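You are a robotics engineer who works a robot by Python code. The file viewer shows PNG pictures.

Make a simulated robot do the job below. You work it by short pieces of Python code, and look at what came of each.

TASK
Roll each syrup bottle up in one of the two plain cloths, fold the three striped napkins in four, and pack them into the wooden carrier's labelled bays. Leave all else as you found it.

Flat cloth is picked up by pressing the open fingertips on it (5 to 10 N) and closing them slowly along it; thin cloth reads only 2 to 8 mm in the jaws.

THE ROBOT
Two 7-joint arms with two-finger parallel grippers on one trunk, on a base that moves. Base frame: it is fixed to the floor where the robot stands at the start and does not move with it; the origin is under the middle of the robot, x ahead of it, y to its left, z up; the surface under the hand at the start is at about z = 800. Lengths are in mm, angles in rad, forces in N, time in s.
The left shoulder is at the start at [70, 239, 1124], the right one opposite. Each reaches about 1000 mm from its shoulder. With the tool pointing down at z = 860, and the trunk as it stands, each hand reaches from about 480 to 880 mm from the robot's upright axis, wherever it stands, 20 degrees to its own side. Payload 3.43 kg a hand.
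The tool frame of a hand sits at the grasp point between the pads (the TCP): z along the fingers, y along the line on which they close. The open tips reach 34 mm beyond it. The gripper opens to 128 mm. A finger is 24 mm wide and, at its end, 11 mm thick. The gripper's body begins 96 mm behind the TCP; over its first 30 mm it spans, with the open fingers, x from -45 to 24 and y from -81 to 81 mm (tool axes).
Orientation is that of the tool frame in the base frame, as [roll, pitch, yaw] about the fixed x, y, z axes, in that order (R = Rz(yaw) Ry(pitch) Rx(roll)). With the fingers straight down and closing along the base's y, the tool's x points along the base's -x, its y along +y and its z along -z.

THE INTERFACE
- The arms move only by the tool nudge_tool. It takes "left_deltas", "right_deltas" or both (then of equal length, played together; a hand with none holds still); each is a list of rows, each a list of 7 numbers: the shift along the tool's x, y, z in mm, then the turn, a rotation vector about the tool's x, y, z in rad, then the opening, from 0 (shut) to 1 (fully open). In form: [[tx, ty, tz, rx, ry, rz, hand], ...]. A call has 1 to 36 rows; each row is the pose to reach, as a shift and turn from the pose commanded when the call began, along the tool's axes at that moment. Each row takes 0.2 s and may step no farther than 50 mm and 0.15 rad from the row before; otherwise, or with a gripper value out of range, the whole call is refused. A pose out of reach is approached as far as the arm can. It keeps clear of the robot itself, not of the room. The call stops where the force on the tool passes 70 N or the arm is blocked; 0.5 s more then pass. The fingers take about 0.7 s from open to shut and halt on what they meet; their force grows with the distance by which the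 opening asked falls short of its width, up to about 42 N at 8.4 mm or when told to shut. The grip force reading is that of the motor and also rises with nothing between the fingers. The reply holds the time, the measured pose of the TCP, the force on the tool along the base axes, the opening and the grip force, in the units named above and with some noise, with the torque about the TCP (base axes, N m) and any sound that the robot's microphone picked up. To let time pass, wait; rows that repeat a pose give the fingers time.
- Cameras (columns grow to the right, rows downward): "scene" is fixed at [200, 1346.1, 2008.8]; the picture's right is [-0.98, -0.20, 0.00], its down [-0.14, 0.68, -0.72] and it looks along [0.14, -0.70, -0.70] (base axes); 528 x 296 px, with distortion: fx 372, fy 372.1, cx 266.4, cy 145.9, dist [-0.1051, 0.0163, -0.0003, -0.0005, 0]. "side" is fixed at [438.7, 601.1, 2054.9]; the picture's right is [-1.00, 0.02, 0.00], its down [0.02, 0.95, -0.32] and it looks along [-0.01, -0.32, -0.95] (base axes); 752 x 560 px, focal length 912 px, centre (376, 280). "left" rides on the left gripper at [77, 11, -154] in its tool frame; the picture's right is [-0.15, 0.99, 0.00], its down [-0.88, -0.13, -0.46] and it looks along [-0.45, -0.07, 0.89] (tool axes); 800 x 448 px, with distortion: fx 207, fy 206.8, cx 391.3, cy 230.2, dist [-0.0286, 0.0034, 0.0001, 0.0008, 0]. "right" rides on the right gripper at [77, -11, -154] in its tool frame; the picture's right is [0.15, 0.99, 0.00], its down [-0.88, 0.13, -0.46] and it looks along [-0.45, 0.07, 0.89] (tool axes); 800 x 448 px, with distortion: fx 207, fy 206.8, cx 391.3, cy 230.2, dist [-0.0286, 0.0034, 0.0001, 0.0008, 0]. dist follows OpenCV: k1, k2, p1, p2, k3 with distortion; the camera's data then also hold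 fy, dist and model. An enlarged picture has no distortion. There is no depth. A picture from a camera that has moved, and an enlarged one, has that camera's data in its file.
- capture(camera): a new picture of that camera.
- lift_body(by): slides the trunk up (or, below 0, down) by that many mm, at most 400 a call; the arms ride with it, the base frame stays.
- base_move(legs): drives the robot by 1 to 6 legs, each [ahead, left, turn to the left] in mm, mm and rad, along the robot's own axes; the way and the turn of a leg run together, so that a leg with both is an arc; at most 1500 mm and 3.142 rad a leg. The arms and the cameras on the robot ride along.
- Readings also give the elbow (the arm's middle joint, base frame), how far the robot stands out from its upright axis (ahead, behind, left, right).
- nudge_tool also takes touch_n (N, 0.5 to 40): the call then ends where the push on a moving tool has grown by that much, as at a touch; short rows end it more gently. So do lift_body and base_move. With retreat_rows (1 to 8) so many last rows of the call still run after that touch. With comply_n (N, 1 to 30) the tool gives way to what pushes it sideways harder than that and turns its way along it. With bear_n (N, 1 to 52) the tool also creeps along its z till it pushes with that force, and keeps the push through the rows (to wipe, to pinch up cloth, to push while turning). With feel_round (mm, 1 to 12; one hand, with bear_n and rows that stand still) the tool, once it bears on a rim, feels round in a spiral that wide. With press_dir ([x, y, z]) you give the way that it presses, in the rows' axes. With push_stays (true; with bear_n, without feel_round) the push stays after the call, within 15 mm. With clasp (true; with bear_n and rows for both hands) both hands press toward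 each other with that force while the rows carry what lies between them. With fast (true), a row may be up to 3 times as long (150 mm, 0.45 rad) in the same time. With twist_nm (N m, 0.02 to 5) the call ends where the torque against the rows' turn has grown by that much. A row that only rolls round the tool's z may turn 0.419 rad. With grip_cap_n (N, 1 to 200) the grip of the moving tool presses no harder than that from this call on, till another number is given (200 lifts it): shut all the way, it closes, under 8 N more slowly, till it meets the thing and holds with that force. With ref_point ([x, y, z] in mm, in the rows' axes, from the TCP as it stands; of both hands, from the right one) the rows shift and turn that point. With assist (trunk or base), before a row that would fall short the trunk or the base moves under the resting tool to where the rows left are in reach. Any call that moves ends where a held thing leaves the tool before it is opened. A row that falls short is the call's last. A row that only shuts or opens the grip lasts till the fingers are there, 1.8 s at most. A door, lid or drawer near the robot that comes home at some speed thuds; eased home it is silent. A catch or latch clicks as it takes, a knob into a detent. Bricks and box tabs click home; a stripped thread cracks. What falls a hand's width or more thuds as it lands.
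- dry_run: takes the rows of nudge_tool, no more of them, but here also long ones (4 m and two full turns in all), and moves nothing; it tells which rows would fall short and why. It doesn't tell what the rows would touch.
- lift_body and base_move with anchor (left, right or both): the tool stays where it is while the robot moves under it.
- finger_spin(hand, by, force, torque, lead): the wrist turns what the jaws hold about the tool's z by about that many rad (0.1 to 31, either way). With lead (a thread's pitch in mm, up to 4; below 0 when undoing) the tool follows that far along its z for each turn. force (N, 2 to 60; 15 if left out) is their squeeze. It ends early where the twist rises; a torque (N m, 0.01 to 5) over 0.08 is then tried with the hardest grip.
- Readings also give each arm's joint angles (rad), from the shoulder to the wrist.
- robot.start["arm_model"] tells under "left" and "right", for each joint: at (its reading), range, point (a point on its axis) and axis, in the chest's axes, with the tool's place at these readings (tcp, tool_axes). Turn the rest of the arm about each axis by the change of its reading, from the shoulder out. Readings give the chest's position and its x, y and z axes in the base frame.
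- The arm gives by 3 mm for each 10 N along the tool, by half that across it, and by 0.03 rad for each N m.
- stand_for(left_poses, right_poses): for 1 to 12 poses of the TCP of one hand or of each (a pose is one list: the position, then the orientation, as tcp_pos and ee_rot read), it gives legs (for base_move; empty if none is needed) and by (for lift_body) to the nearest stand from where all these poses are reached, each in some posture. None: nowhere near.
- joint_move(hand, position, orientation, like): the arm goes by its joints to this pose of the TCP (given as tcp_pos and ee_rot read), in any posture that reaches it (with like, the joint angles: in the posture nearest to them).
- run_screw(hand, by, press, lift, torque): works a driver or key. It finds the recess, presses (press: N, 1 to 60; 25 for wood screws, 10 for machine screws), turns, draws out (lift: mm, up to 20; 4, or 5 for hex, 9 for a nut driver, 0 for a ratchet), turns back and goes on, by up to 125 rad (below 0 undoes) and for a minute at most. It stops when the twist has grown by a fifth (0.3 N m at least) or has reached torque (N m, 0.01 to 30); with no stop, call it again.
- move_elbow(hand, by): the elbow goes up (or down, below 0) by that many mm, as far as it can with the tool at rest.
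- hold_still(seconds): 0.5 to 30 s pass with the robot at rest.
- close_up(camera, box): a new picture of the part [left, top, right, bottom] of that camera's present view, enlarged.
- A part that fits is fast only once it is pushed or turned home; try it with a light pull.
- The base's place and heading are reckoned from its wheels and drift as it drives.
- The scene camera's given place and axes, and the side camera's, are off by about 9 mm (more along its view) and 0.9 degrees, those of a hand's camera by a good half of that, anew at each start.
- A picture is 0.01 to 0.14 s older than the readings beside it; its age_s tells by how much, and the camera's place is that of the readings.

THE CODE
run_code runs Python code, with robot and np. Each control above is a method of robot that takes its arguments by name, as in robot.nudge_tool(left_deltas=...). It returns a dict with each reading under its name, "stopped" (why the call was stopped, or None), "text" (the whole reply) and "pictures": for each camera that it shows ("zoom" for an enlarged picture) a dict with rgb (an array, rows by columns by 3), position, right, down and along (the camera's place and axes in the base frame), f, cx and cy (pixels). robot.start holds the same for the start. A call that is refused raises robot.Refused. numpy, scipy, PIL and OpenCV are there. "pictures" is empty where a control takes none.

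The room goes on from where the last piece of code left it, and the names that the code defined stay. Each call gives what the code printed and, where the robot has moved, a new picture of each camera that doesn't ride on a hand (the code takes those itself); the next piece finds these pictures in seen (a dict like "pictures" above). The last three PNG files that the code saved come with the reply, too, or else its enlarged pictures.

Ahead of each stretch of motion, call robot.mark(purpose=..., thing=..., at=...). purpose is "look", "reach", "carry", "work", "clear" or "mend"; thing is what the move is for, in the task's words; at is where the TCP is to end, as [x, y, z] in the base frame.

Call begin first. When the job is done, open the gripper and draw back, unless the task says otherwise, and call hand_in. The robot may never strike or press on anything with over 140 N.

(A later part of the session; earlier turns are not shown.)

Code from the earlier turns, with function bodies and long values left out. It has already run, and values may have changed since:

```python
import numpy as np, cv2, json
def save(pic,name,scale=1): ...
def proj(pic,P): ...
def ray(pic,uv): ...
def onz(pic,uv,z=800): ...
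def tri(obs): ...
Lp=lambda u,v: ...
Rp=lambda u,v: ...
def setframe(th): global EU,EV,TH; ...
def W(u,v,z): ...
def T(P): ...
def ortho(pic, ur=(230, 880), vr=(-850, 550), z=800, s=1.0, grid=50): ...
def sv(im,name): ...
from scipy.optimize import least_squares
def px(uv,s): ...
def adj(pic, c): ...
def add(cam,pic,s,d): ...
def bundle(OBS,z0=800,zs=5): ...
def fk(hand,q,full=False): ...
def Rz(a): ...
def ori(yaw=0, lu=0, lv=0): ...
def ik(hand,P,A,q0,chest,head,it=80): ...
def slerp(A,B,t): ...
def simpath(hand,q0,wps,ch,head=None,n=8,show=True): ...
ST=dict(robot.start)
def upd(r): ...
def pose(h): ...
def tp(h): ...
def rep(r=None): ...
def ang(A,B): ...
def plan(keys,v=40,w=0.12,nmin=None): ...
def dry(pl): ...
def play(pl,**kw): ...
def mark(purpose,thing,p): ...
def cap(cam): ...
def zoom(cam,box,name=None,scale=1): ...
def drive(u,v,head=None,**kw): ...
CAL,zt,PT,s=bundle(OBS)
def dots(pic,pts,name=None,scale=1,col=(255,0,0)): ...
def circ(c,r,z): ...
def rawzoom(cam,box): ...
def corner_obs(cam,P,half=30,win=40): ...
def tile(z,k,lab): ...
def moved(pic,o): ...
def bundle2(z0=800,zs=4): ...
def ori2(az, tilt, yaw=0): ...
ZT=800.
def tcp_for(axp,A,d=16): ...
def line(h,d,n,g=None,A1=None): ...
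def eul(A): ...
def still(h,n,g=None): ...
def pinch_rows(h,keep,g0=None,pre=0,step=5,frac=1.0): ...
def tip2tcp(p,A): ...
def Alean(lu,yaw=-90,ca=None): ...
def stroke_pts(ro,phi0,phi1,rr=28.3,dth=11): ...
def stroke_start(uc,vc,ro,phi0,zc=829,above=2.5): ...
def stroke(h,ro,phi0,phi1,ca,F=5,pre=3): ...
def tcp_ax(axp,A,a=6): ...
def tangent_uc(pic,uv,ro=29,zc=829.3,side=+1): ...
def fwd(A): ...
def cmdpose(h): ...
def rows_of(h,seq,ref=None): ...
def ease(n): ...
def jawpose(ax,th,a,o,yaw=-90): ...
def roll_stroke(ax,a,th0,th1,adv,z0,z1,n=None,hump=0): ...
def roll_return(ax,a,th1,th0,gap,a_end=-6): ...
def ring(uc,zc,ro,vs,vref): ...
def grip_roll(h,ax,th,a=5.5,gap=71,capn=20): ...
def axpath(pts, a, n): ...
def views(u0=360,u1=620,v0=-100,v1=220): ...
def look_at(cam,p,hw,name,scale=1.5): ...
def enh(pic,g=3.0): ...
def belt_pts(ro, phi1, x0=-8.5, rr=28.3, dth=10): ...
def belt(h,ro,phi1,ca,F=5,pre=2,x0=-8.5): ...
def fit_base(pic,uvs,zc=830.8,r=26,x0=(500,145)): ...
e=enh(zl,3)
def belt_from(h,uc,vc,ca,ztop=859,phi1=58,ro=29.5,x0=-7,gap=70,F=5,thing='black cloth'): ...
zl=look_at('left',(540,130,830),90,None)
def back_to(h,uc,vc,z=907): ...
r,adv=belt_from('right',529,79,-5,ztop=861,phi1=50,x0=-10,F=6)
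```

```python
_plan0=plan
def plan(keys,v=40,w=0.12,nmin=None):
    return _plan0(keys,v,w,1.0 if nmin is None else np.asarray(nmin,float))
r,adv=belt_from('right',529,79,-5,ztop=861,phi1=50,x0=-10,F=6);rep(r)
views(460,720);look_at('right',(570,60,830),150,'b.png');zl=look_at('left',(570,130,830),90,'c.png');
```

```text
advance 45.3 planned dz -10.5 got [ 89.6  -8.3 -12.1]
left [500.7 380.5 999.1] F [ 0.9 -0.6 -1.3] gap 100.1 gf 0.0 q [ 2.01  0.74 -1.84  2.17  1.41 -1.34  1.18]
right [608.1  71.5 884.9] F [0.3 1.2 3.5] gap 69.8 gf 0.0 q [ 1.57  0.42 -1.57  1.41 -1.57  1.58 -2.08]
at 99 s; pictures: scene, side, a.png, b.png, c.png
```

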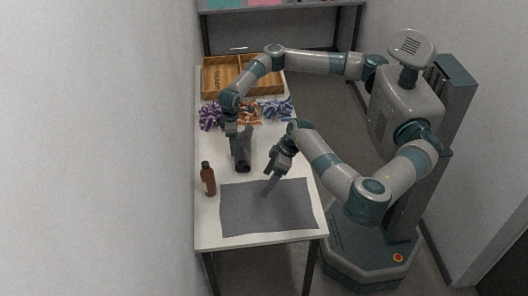

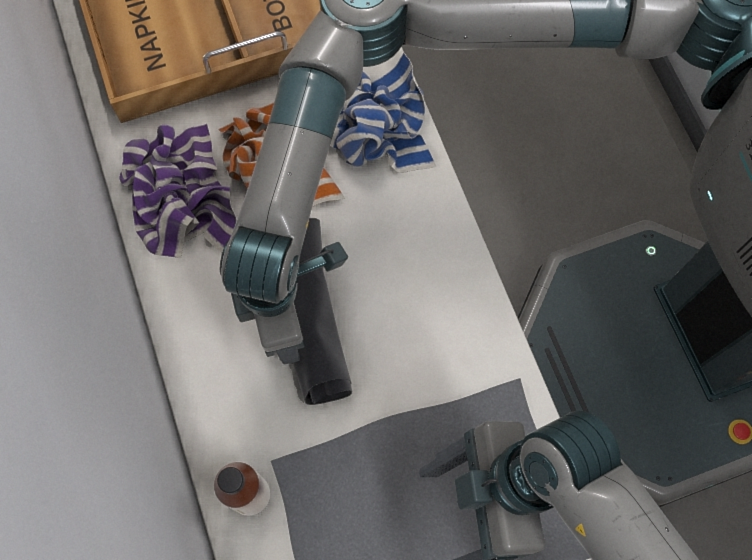

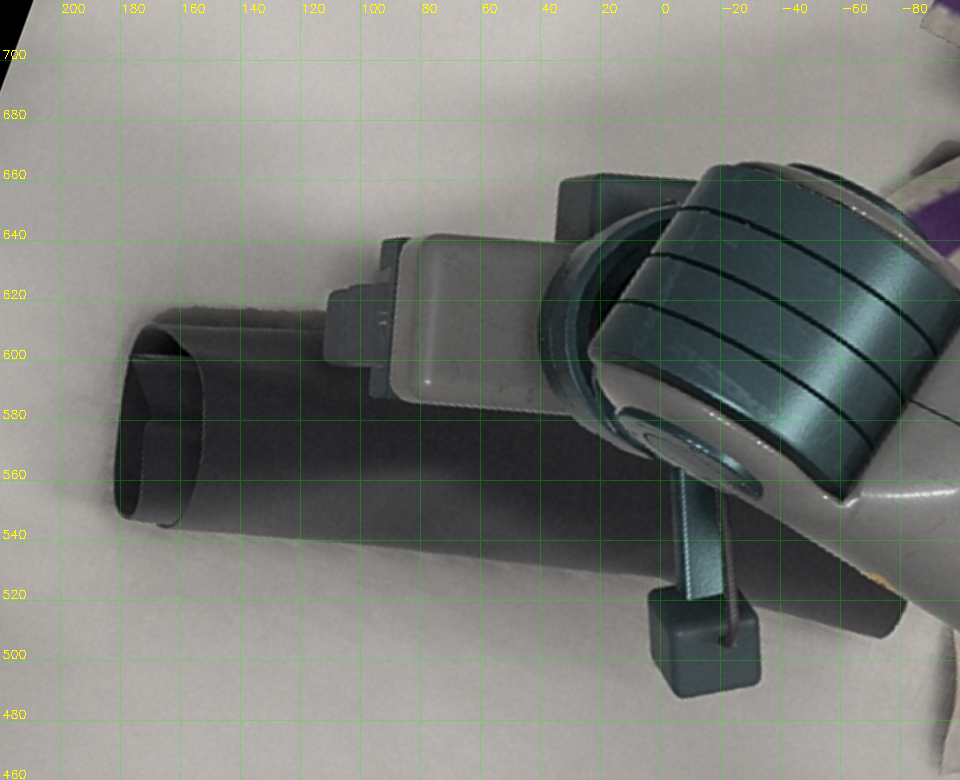

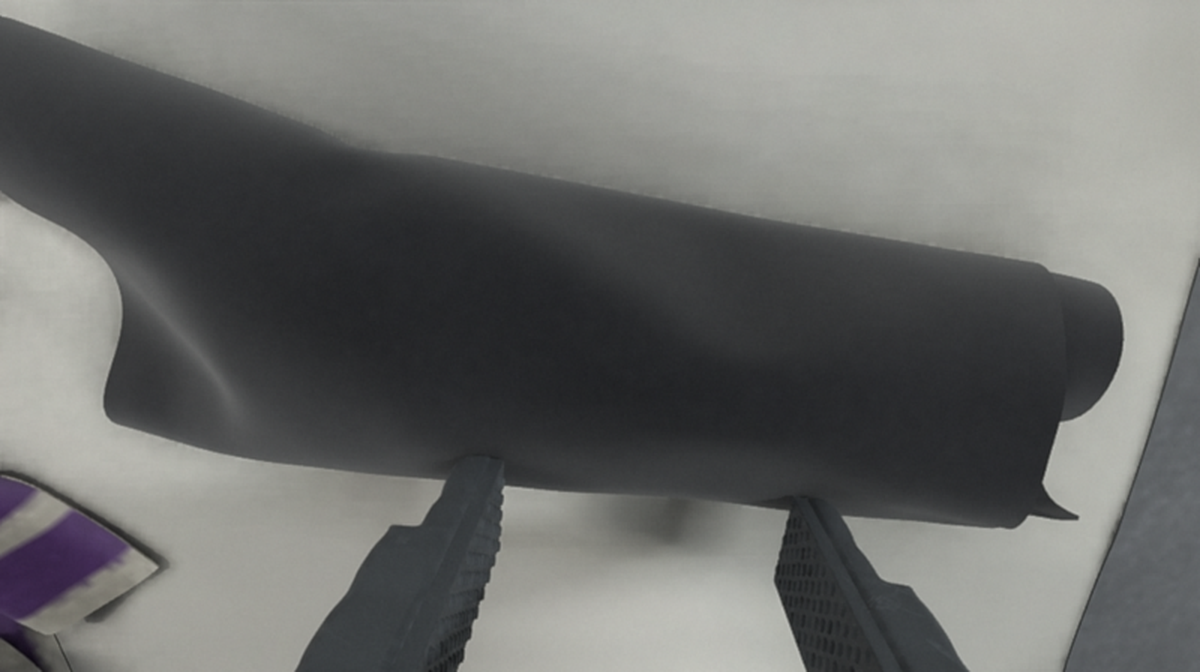

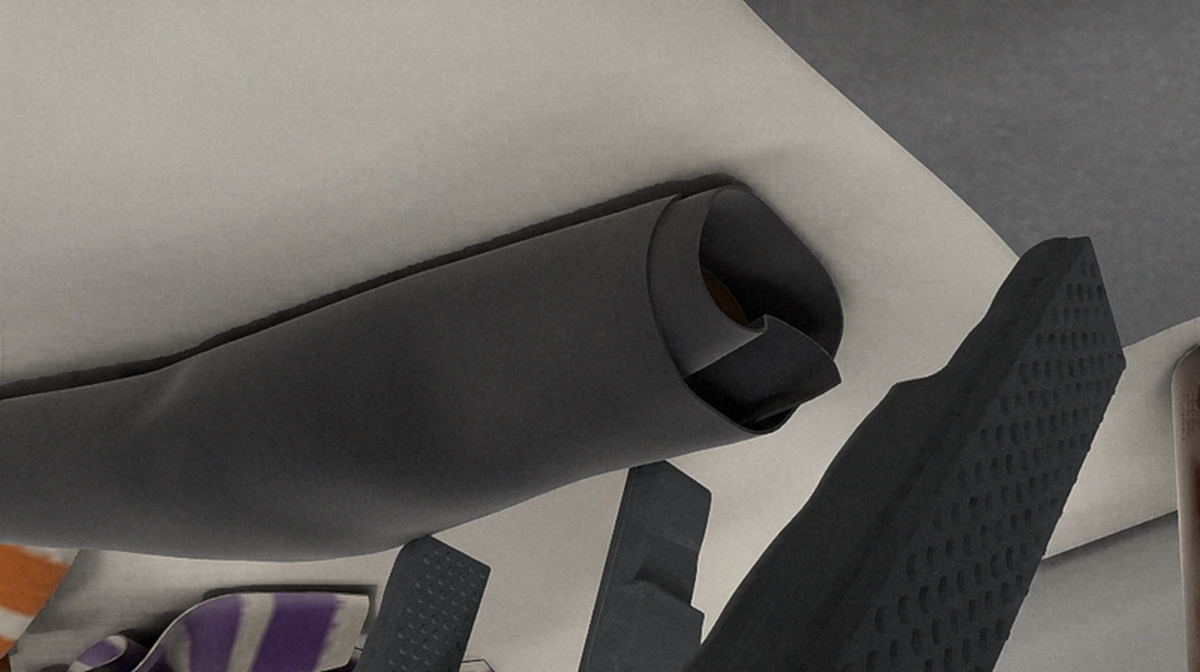

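```python
CA=-6
t=tp('right');Ak=Alean(-10)
axp=np.array([574,75,831.])
pre=T(W(*axp)-Ak[:,2]*(16+58))
mark('reach','rolled yellow bottle',T(W(*axp)-Ak[:,2]*16))
pl=plan(dict(right=[((t[0]+1,t[1],910),None,76),((585,74,916),slerp(pose('right')[1],Ak,.5),86),(pre,Ak,94)]),v=[14,24,24],w=.125)
r=play(pl);rep(r)
views(460,720);look_at('right',(570,110,830),150,'b.png');zl=look_at('left',(570,130,830),90,'c.png');
```

```text
left [500.8 380.5 999. ] F [ 0.4 -0.3 -0.8] gap 100.1 gf 0.1 q [ 2.01  0.74 -1.85  2.16  1.41 -1.34  1.18]
right [561.4  77.1 903.6] F [0.6 1.4 0.3] gap 92.8 gf 0.0 q [ 1.59  0.52 -1.56  1.75 -1.72  1.55 -0.22]
at 103 s; pictures: scene, side, a.png, b.png, c.png
```

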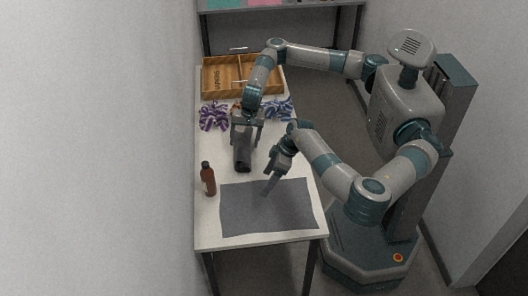

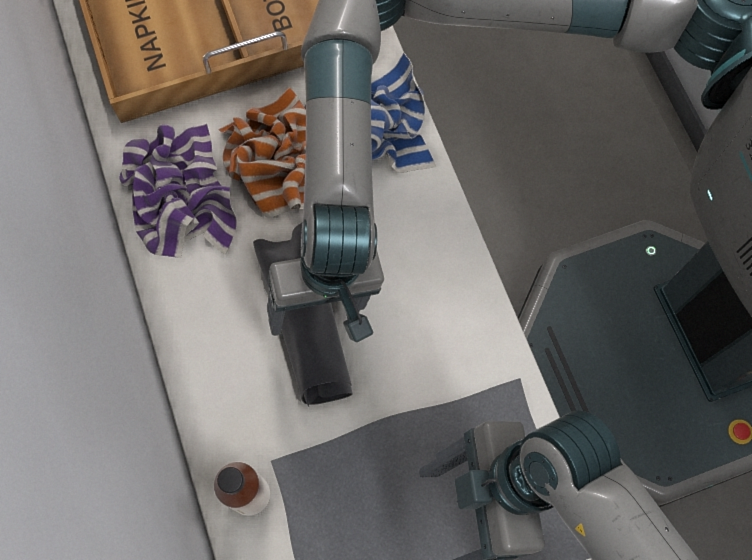

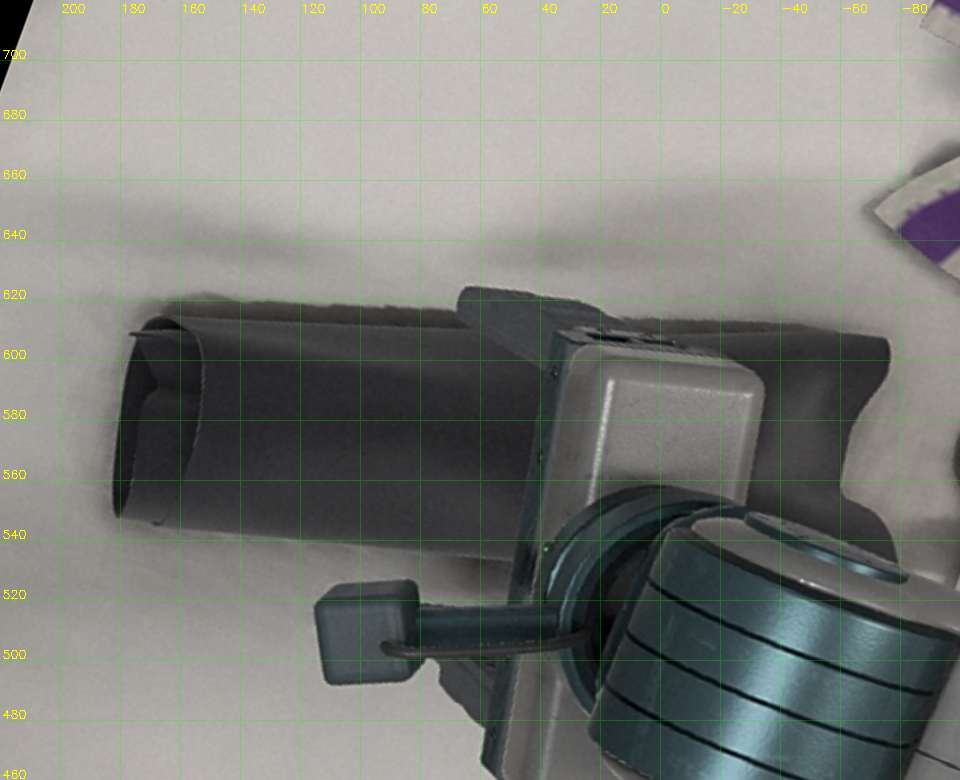

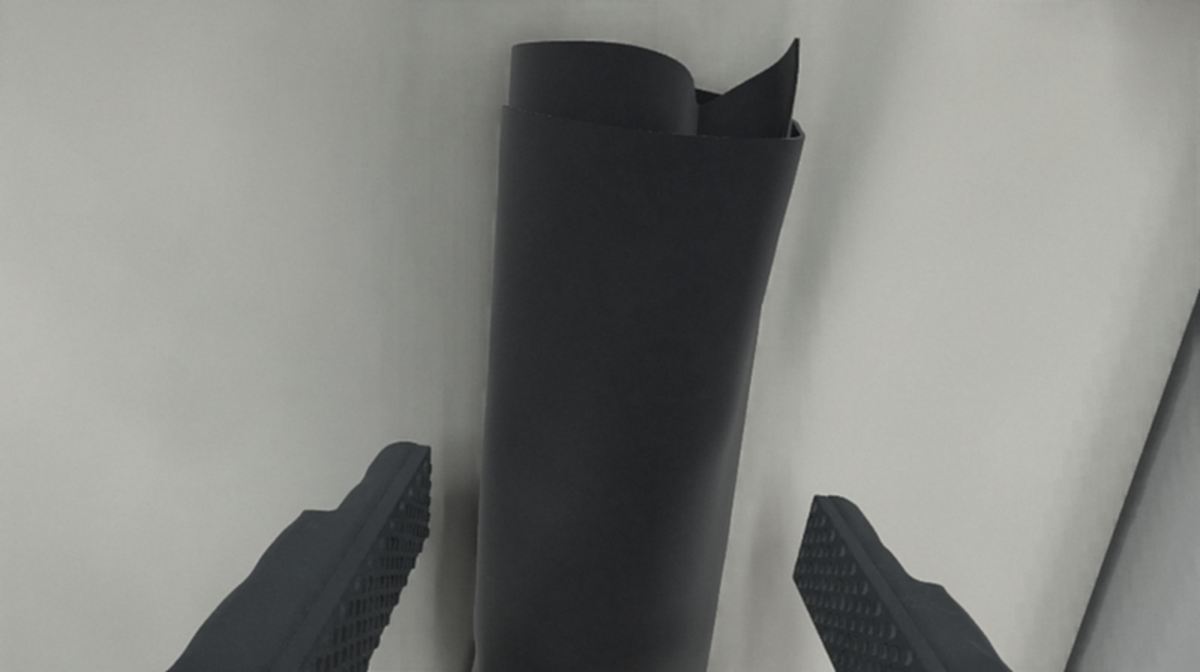

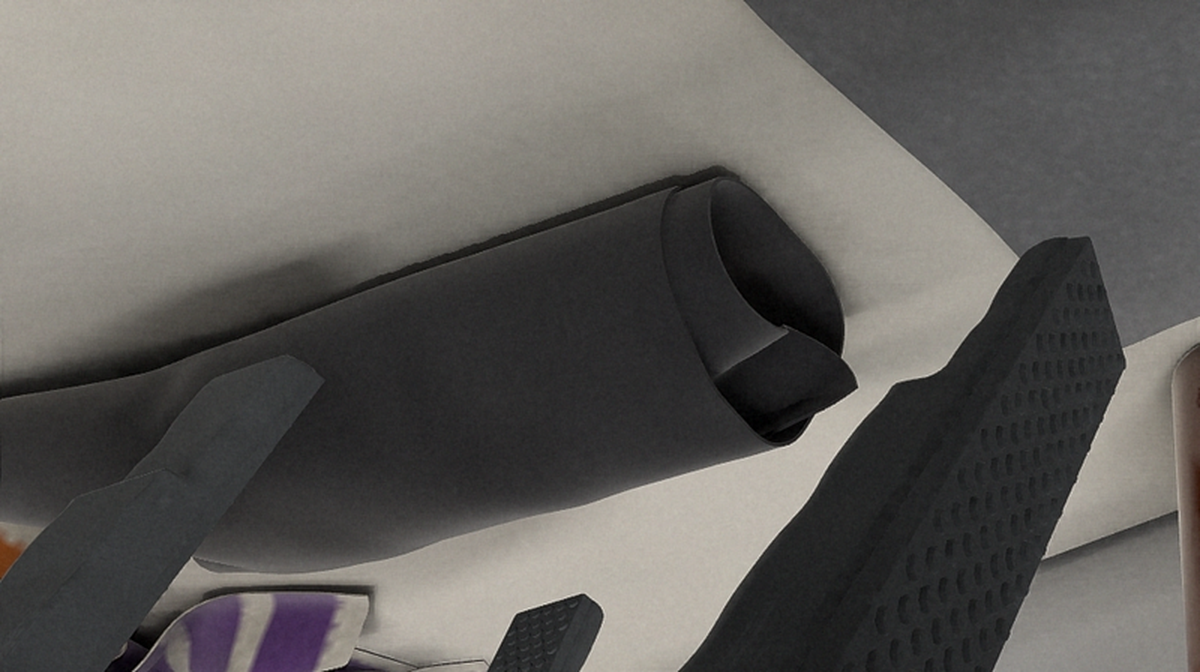

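```python
axp=np.array([576,73,831.5])
g=W(*axp)-Ak[:,2]*16
pl=plan(dict(right=[(T(g),Ak,90)]),v=16)
pl['right']+=[(g,Ak,72.),(g,Ak,0.)]
r=play(pl,grip_cap_n=200);rep(r)
A2=Rz(np.radians(-1))@ori(-90,-14);A3=Rz(np.radians(-1))@ori(-90,-5)
pl=plan(dict(right=[(T(W(580,74,858)-Ak[:,2]*16),Ak,0),(T(W(716,88,862)-A2[:,2]*16),A2,0)]),v=[14,30])
mark('carry','rolled yellow bottle to the back of the table',(690,88,848))
r=play(pl);rep(r);print(T(ST['right_wrist_torque']))
look_at('scene',(700,60,840),40,'a.png',2);look_at('right',(710,110,850),170,'b.png');
```

```text
left [500.8 380.5 999. ] F [ 0.9 -0.3  0. ] gap 100.1 gf 0.1 q [ 2.01  0.74 -1.85  2.17  1.41 -1.34  1.18]
right [573.5  73.2 847.6] F [ 0.5 -0.1  2.3] gap 56.5 gf 41.7 q [ 1.52  0.51 -1.59  1.7  -1.8   1.48 -0.26]
left [501.  380.4 999. ] F [ 0.1 -0.9 -1.4] gap 100.1 gf 0.1 q [ 2.01  0.74 -1.85  2.17  1.41 -1.34  1.18]
right [712.1  86.8 878. ] F [-0.9  1.4 -4.9] gap 56.5 gf 41.7 q [ 1.55  0.31 -1.56  1.17 -1.78  1.41 -0.68]
[-0.22 -0.15 -0.04]
at 108 s; pictures: scene, side, a.png, b.png
```

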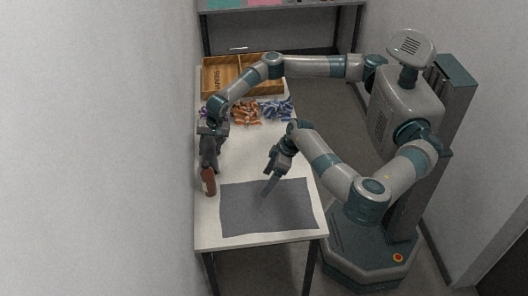

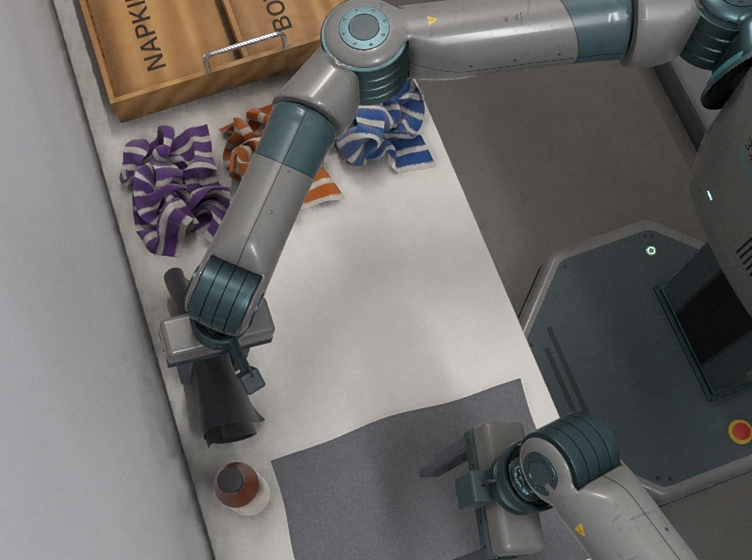

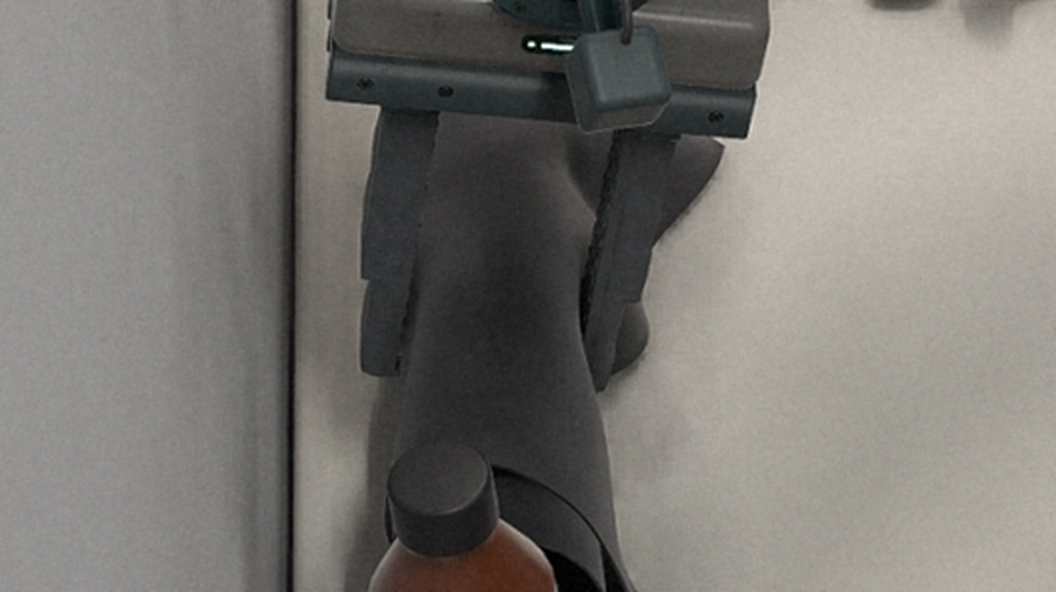

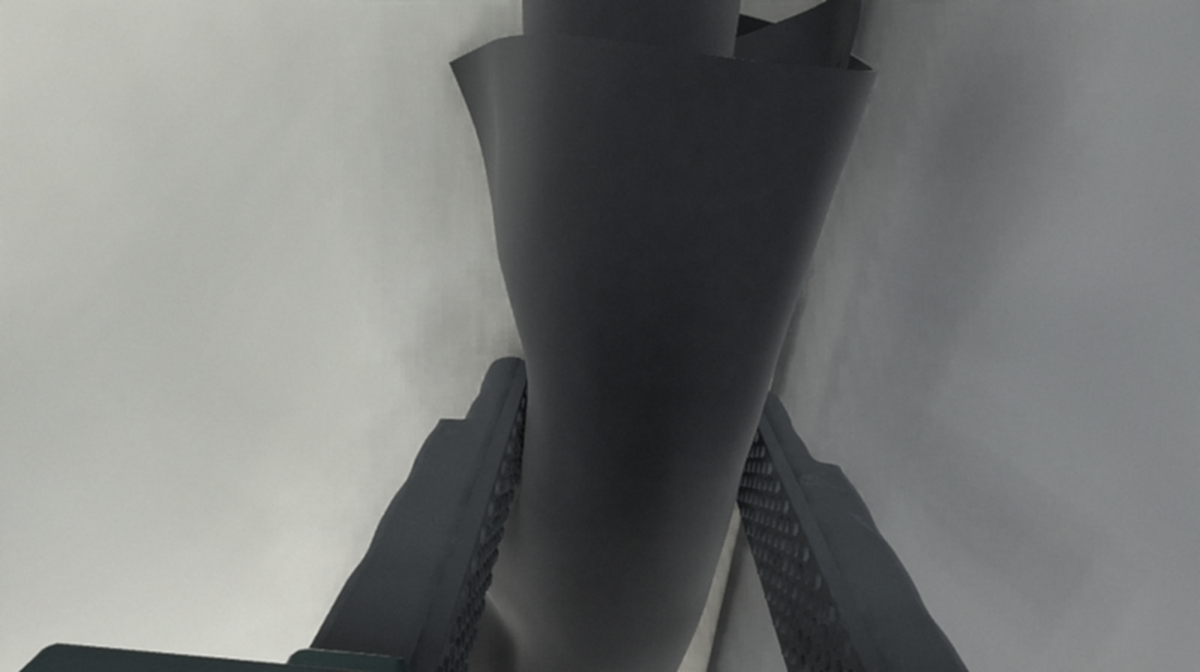

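```python
A3=Rz(np.radians(-1))@ori(-90,-2)
pl=plan(dict(right=[(T(W(700,88,850)-A2[:,2]*16),slerp(A2,A3,.4),0),(T(W(680,88,836)-A3[:,2]*16),A3,0)]),v=12)
r=play(pl)
r=play(dict(right=line('right',(-2,0,-10),4)),touch_n=3.5);rep(r)
P,A=pose('right');P=P-[0,0,.8];print(T(P+A[:,2]*16))
mark('clear','rolled yellow bottle',(600,80,950))
r=play(dict(right=[(P,A,62.),(P,A,72.),(P,A,84.),(P+[0,0,10],A,88.),(P+[0,0,32],A,90.),(P+[0,0,58],A,90.)]));rep(r)
views(560,790);look_at('scene',(690,60,840),40,'b.png',2);look_at('right',(680,90,830),170,'c.png');
```

```text
STOPPED: stopped in row 3 (right hand): the force on the tool changed by as much as was asked; the commanded pose now lies on the row's line, as far along as the tool got
left [501.1 380.6 998.7] F [-0.1 -0.3 -1.2] gap 100.1 gf 0.1 q [ 2.01  0.74 -1.85  2.17  1.41 -1.34  1.18]
right [678.9  89.4 849.2] F [-0.2  0.5 -3.4] gap 56.4 gf 41.3 q [ 1.51  0.28 -1.55  1.07 -1.65  1.52 -0.76]
[679.39  89.44 832.41]
left [500.9 380.6 998.9] F [ 0.2 -1.  -1.4] gap 100.1 gf 0.0 q [ 2.01  0.74 -1.85  2.17  1.41 -1.34  1.18]
right [679.4  89.4 904.9] F [-0.4  0.9  0.3] gap 90.8 gf 0.1 q [ 1.58  0.28 -1.52  1.07 -1.61  1.6  -0.76]
at 113 s; pictures: scene, side, a.png, b.png, c.png
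```

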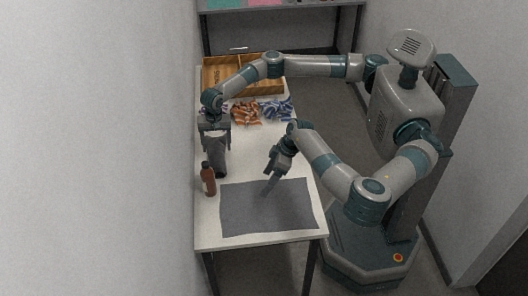

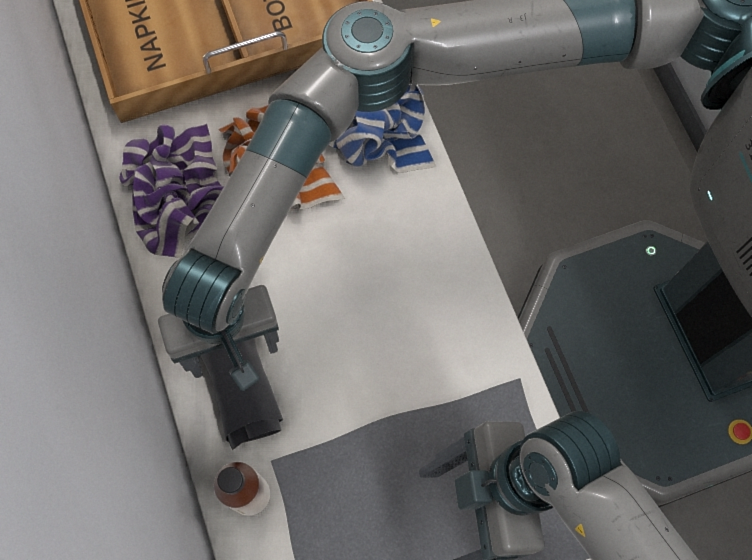

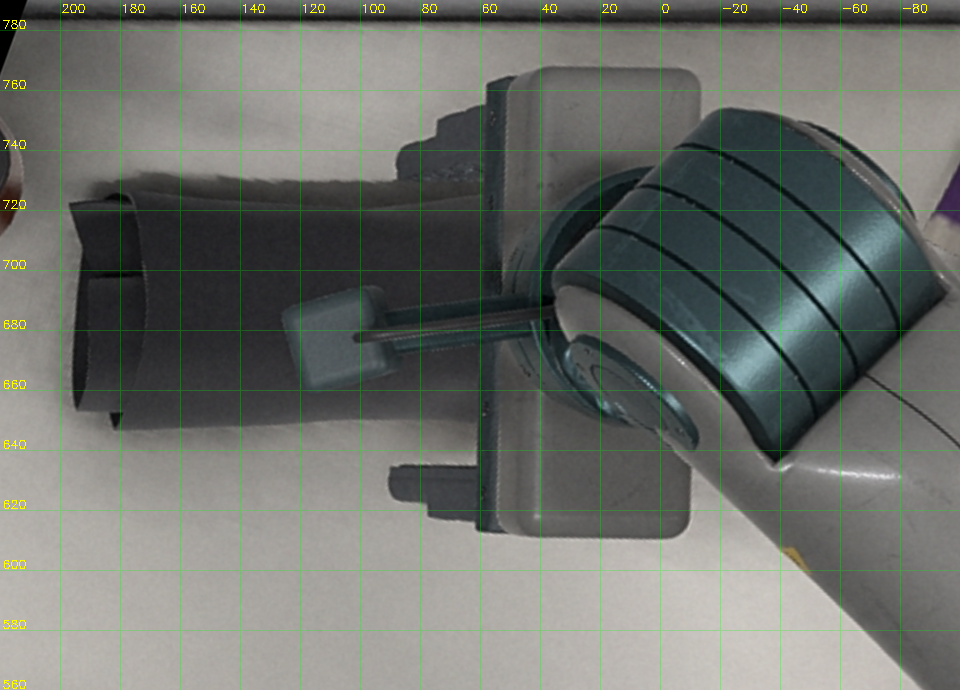

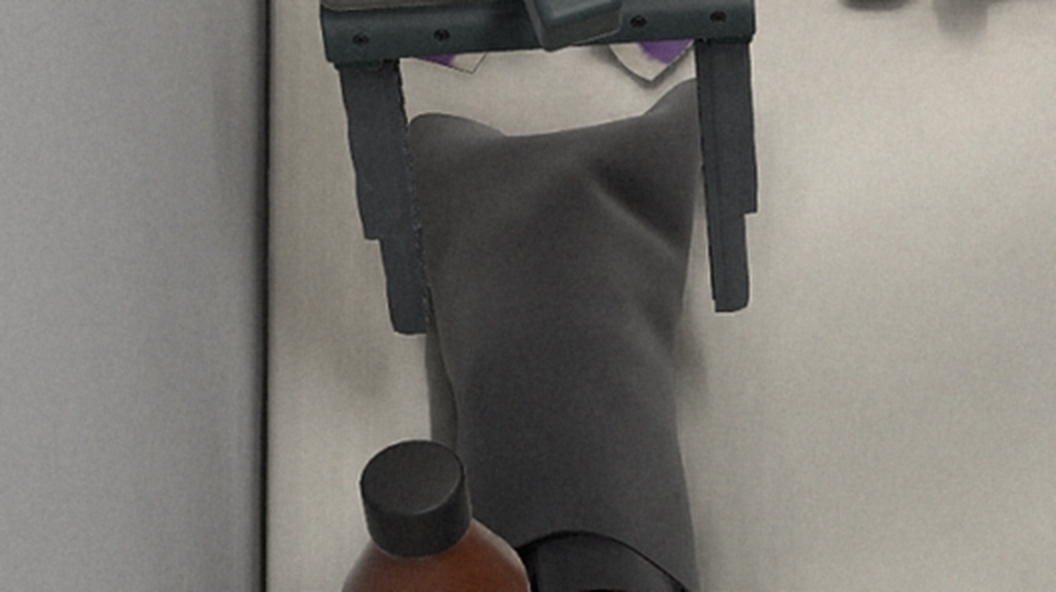

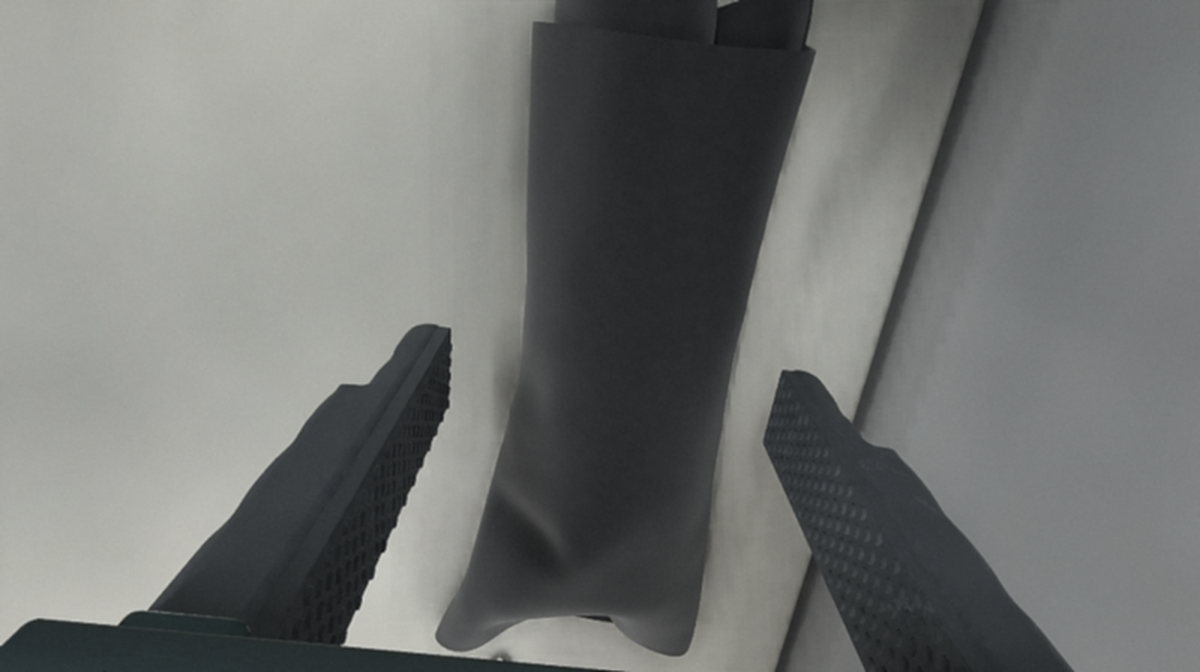

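```python
bb=T(PT['_bcap'])+[2,0,0]
Ag=ori2(-15,65);ax=W(bb[0],bb[1],877)
Ap=Rz(np.radians(-1.5))@ori(-90)
pl=plan(dict(left=[((570,330,975),ori2(-15,45),100),(T(ax-Ag[:,2]*88),Ag,96)],right=[((560,60,965),Ap,60),((420,40,960),Ap,28)]),v=36)
r=dry(pl)
if 'every row' in r['text']:
    mark('reach','brown syrup bottle',T(ax-Ag[:,2]*16))
    r=play(pl);rep(r)
    p=cap('left');dots(p,circ(bb,27.5,ZT)+circ(bb,27.5,ZT+125),'a.png',1.6);
    sv(ortho(cap('side'),(280,800),(-200,400),ZT+1,s=1.8),'b.png')
```

```text
9 rows; every row is in reach
left [645.8 276.6 914.4] F [ 0.9 -2.8 -1.7] gap 97.1 gf 0.0 q [ 1.54  0.59 -1.84  2.    0.22 -1.11  1.64]
right [419.2  39.5 959.4] F [0.1 0.8 0.3] gap 27.7 gf 0.1 q [ 1.65  0.68 -1.44  2.11 -1.44  1.69 -0.1 ]
at 116 s; pictures: scene, side, a.png, b.png
```

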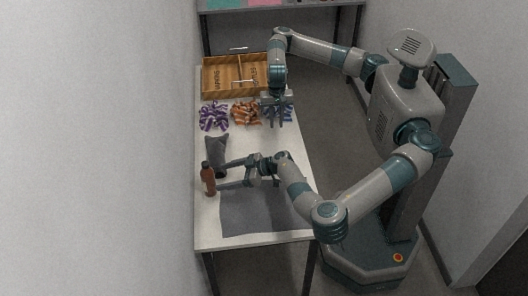

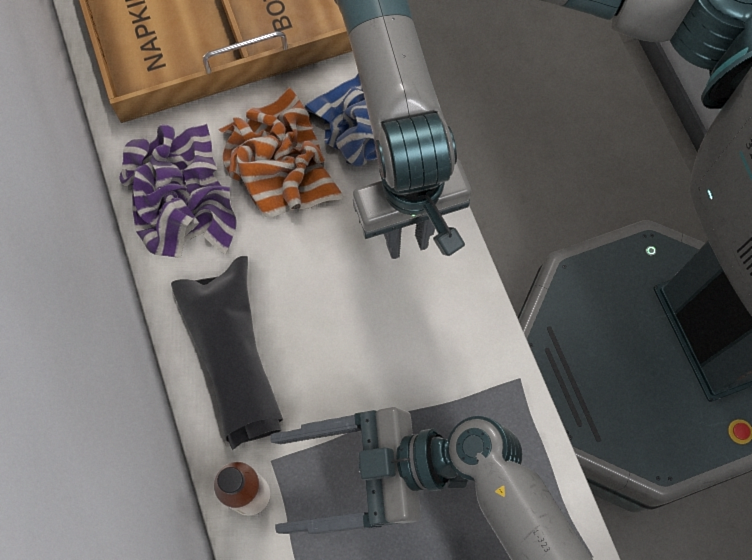

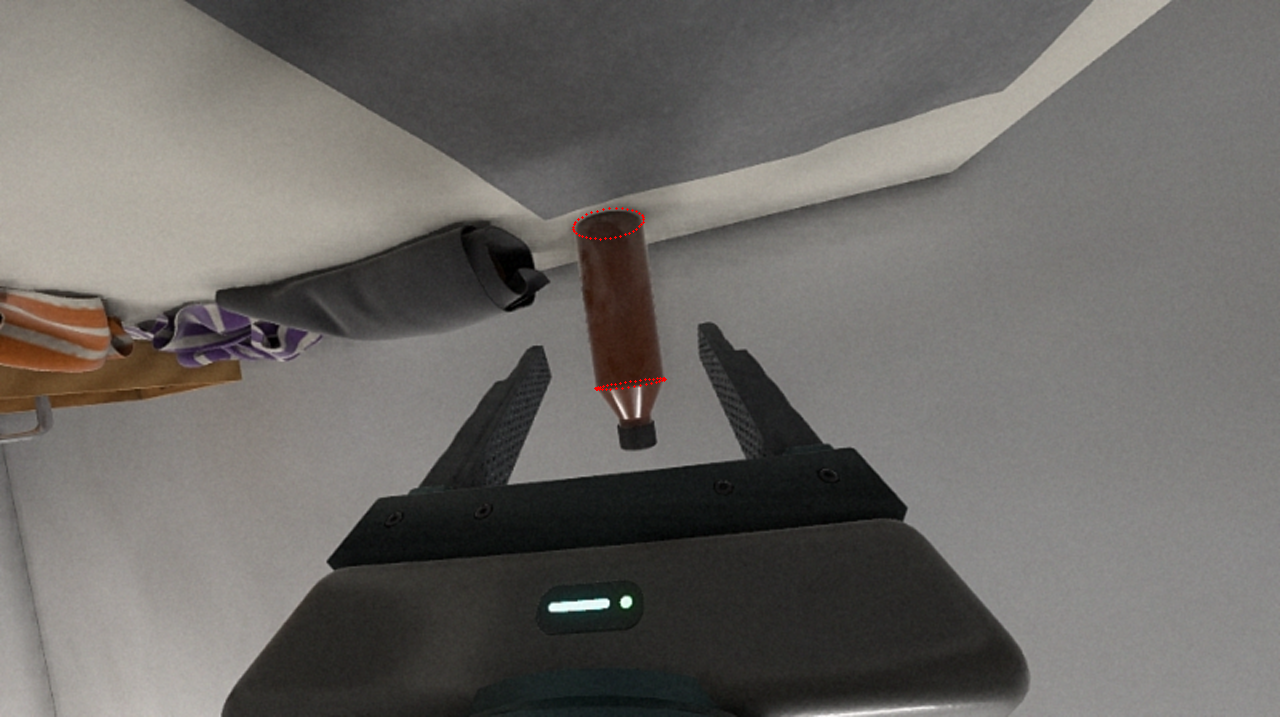

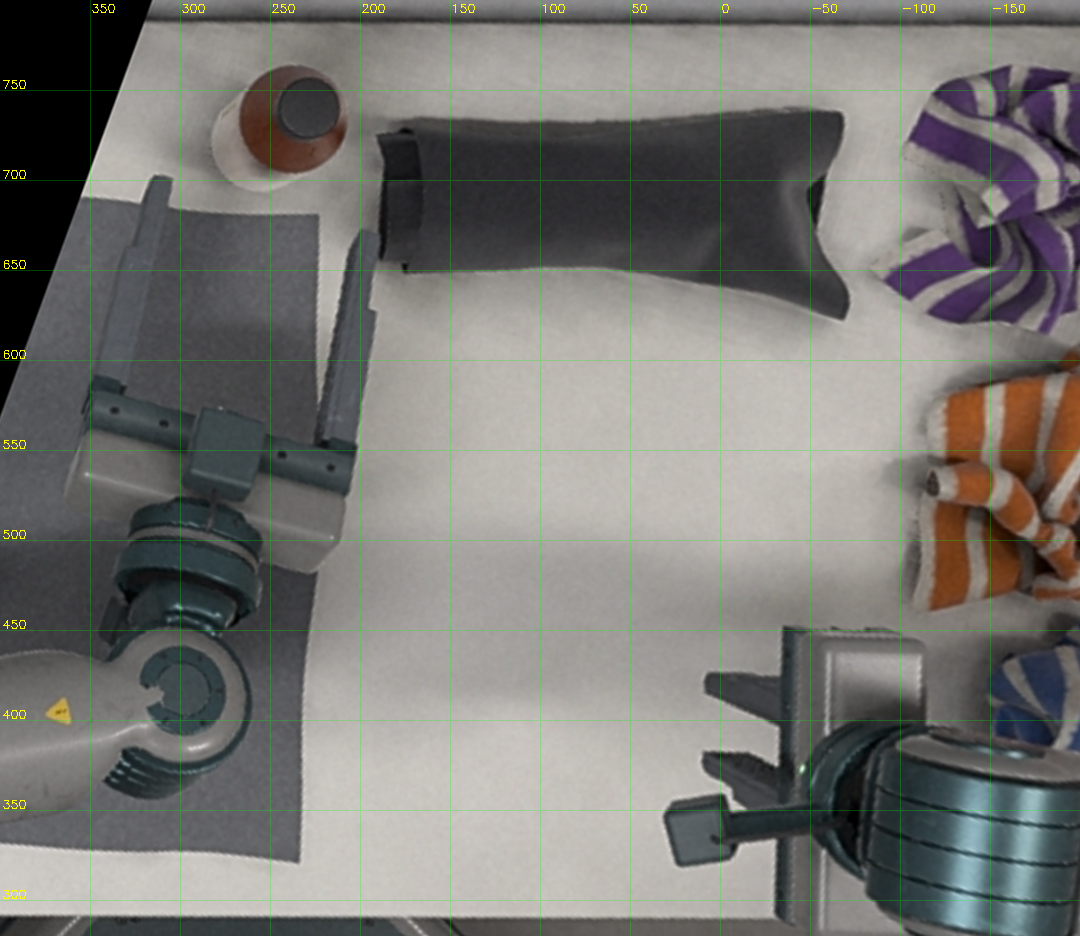

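```python
ax=W(bb[0],bb[1]-.5,877)
pl=plan(dict(left=[(T(ax-Ag[:,2]*16),Ag,76)]),v=22)
last=pl['left'][-1];pl['left']+=[(last[0],last[1],0.)]
r=play(pl,grip_cap_n=25);rep(r)
CA=-1.7;Al=Rz(np.radians(CA))@ori(-90,0,-25)
pl=plan(dict(left=[((696,268,928),Ag,None),((570,330,940),slerp(Ag,Al,.6),None),(tcp_for((464,368,875),Al),Al,None),(tcp_for((462,368,837),Al),Al,None)]),v=[25,40,35,17])
r=dry(pl)
if 'every row' in r['text'] and 50<ST['left_finger_gap']<58:
    mark('carry','brown syrup bottle onto the grey cloth',tcp_for((462,368,829),Al))
    r=play(pl);rep(r)
    r=play(dict(left=line('left',(0,0,-14),5)),touch_n=3.5);rep(r)
    P,A=pose('left');print('axis',T(P+16*A[:,2]))
    save(cap('left'),'a.png',1.6)
```

```text
left [708.8 258.8 883.9] F [ 0.4 -3.  -2. ] gap 54.2 gf 25.2 q [ 1.49  0.5  -1.83  1.76  0.22 -0.96  1.62]
right [419.2  39.5 959.3] F [-0.2  0.7  0. ] gap 27.7 gf 0.1 q [ 1.65  0.68 -1.44  2.11 -1.43  1.69 -0.1 ]
24 rows; every row is in reach
left [463.  360.6 850.2] F [ 0.9  0.9 -6.2] gap 54.2 gf 25.4 q [ 1.92  0.3  -2.2   1.9   1.69 -1.41 -0.14]
right [419.6  39.5 958.8] F [0.1 1.3 0.5] gap 27.7 gf 0.1 q [ 1.65  0.68 -1.44  2.11 -1.43  1.69 -0.1 ]
STOPPED: stopped in row 5 (left hand): the force on the tool changed by as much as was asked; the commanded pose now lies on the row's line, as far along as the tool got
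left [462.9 361.6 840.4] F [ 1.4  1.1 -5.3] gap 54.2 gf 25.6 q [ 1.91  0.3  -2.21  1.9   1.67 -1.41 -0.14]
right [419.6  39.4 958.6] F [-0.5  1.1  0.1] gap 27.7 gf 0.1 q [ 1.65  0.68 -1.44  2.11 -1.43  1.69 -0.1 ]
axis [463.1  368.37 825.9 ]
at 125 s; pictures: scene, side, a.png
```

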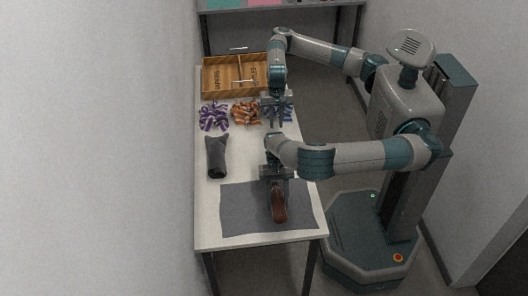

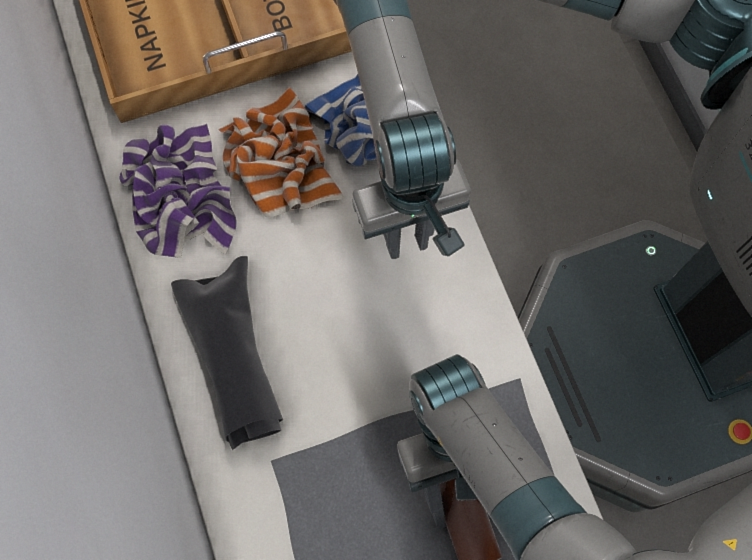

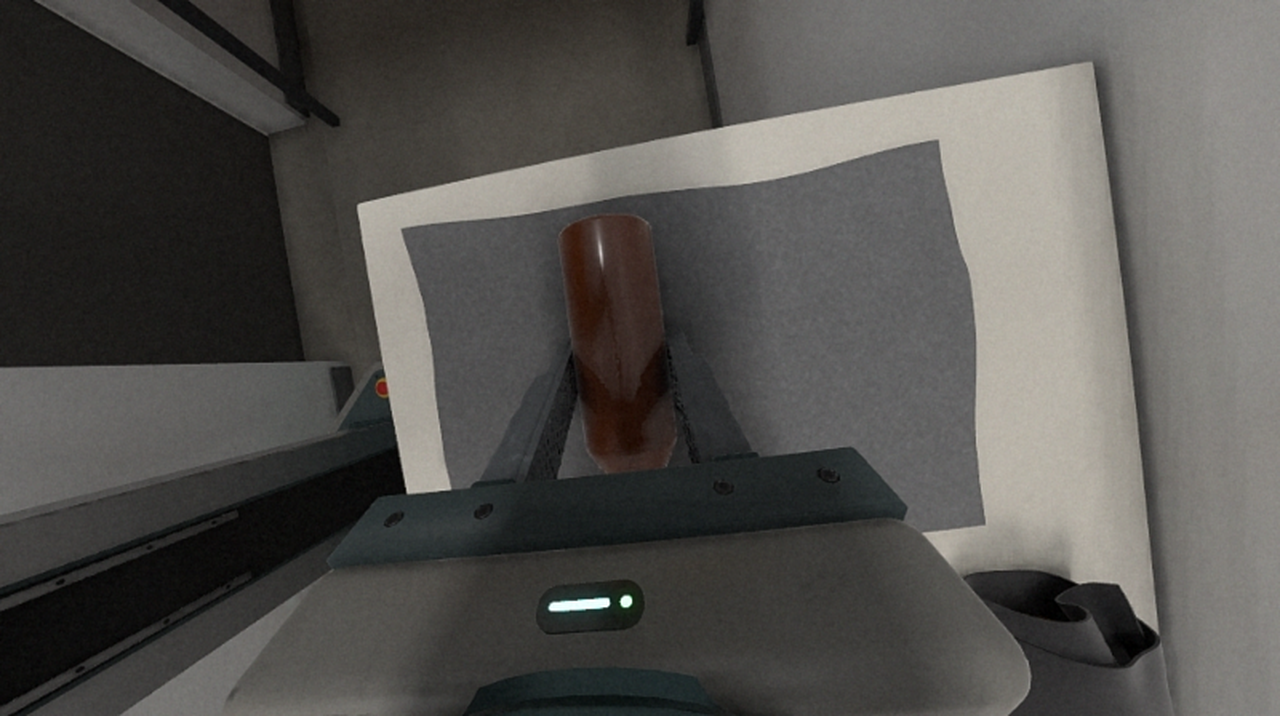

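```python
P,A=cmdpose('left');P=pose('left')[0]-[0,0,.5]
mark('clear','brown syrup bottle',(450,370,915))
r=play(dict(left=[(P,A,56.),(P,A,62.),(P,A,70.),(P,A,80.)]),grip_cap_n=200)
t=tp('left');Ap=Rz(np.radians(CA))@ori(-90)
pl=plan(dict(left=[((t[0],t[1]-12,915),A,80),((395,425,912),slerp(A,Ap,.6),50),((346,462,846),Ap,28)],
             right=[((400,70,945),Ap,28),((365,185,905),Ap,28),((343,259,846),Ap,28)]),v=[28,35,25])
r=dry(pl)
if 'every row' in r['text']:
    mark('reach','near corners of the grey cloth',(346,462,835))
    r=play(pl);rep(r)
    pL=cap('left');pR=cap('right')
    sv(np.hstack([ortho(pL,(280,420),(400,540),ZT+1,s=4,grid=20),ortho(pR,(280,420),(200,340),ZT+1,s=4,grid=20)]),'a.png')
    sv(ortho(pR,(400,540),(240,480),ZT+29,s=4,grid=20),'b.png')
```

```text
12 rows; every row is in reach
left [346.6 461.4 845.5] F [ 0.1 -0.   0.7] gap 28.3 gf 0.1 q [ 1.96  0.92 -2.19  2.37  1.51 -1.19 -0.22]
right [343.1 259.8 846.2] F [0.  0.3 1. ] gap 27.7 gf 0.1 q [ 1.49  0.14 -1.6   2.03 -1.66  1.57  0.35]
at 130 s; pictures: scene, side, a.png, b.png
```

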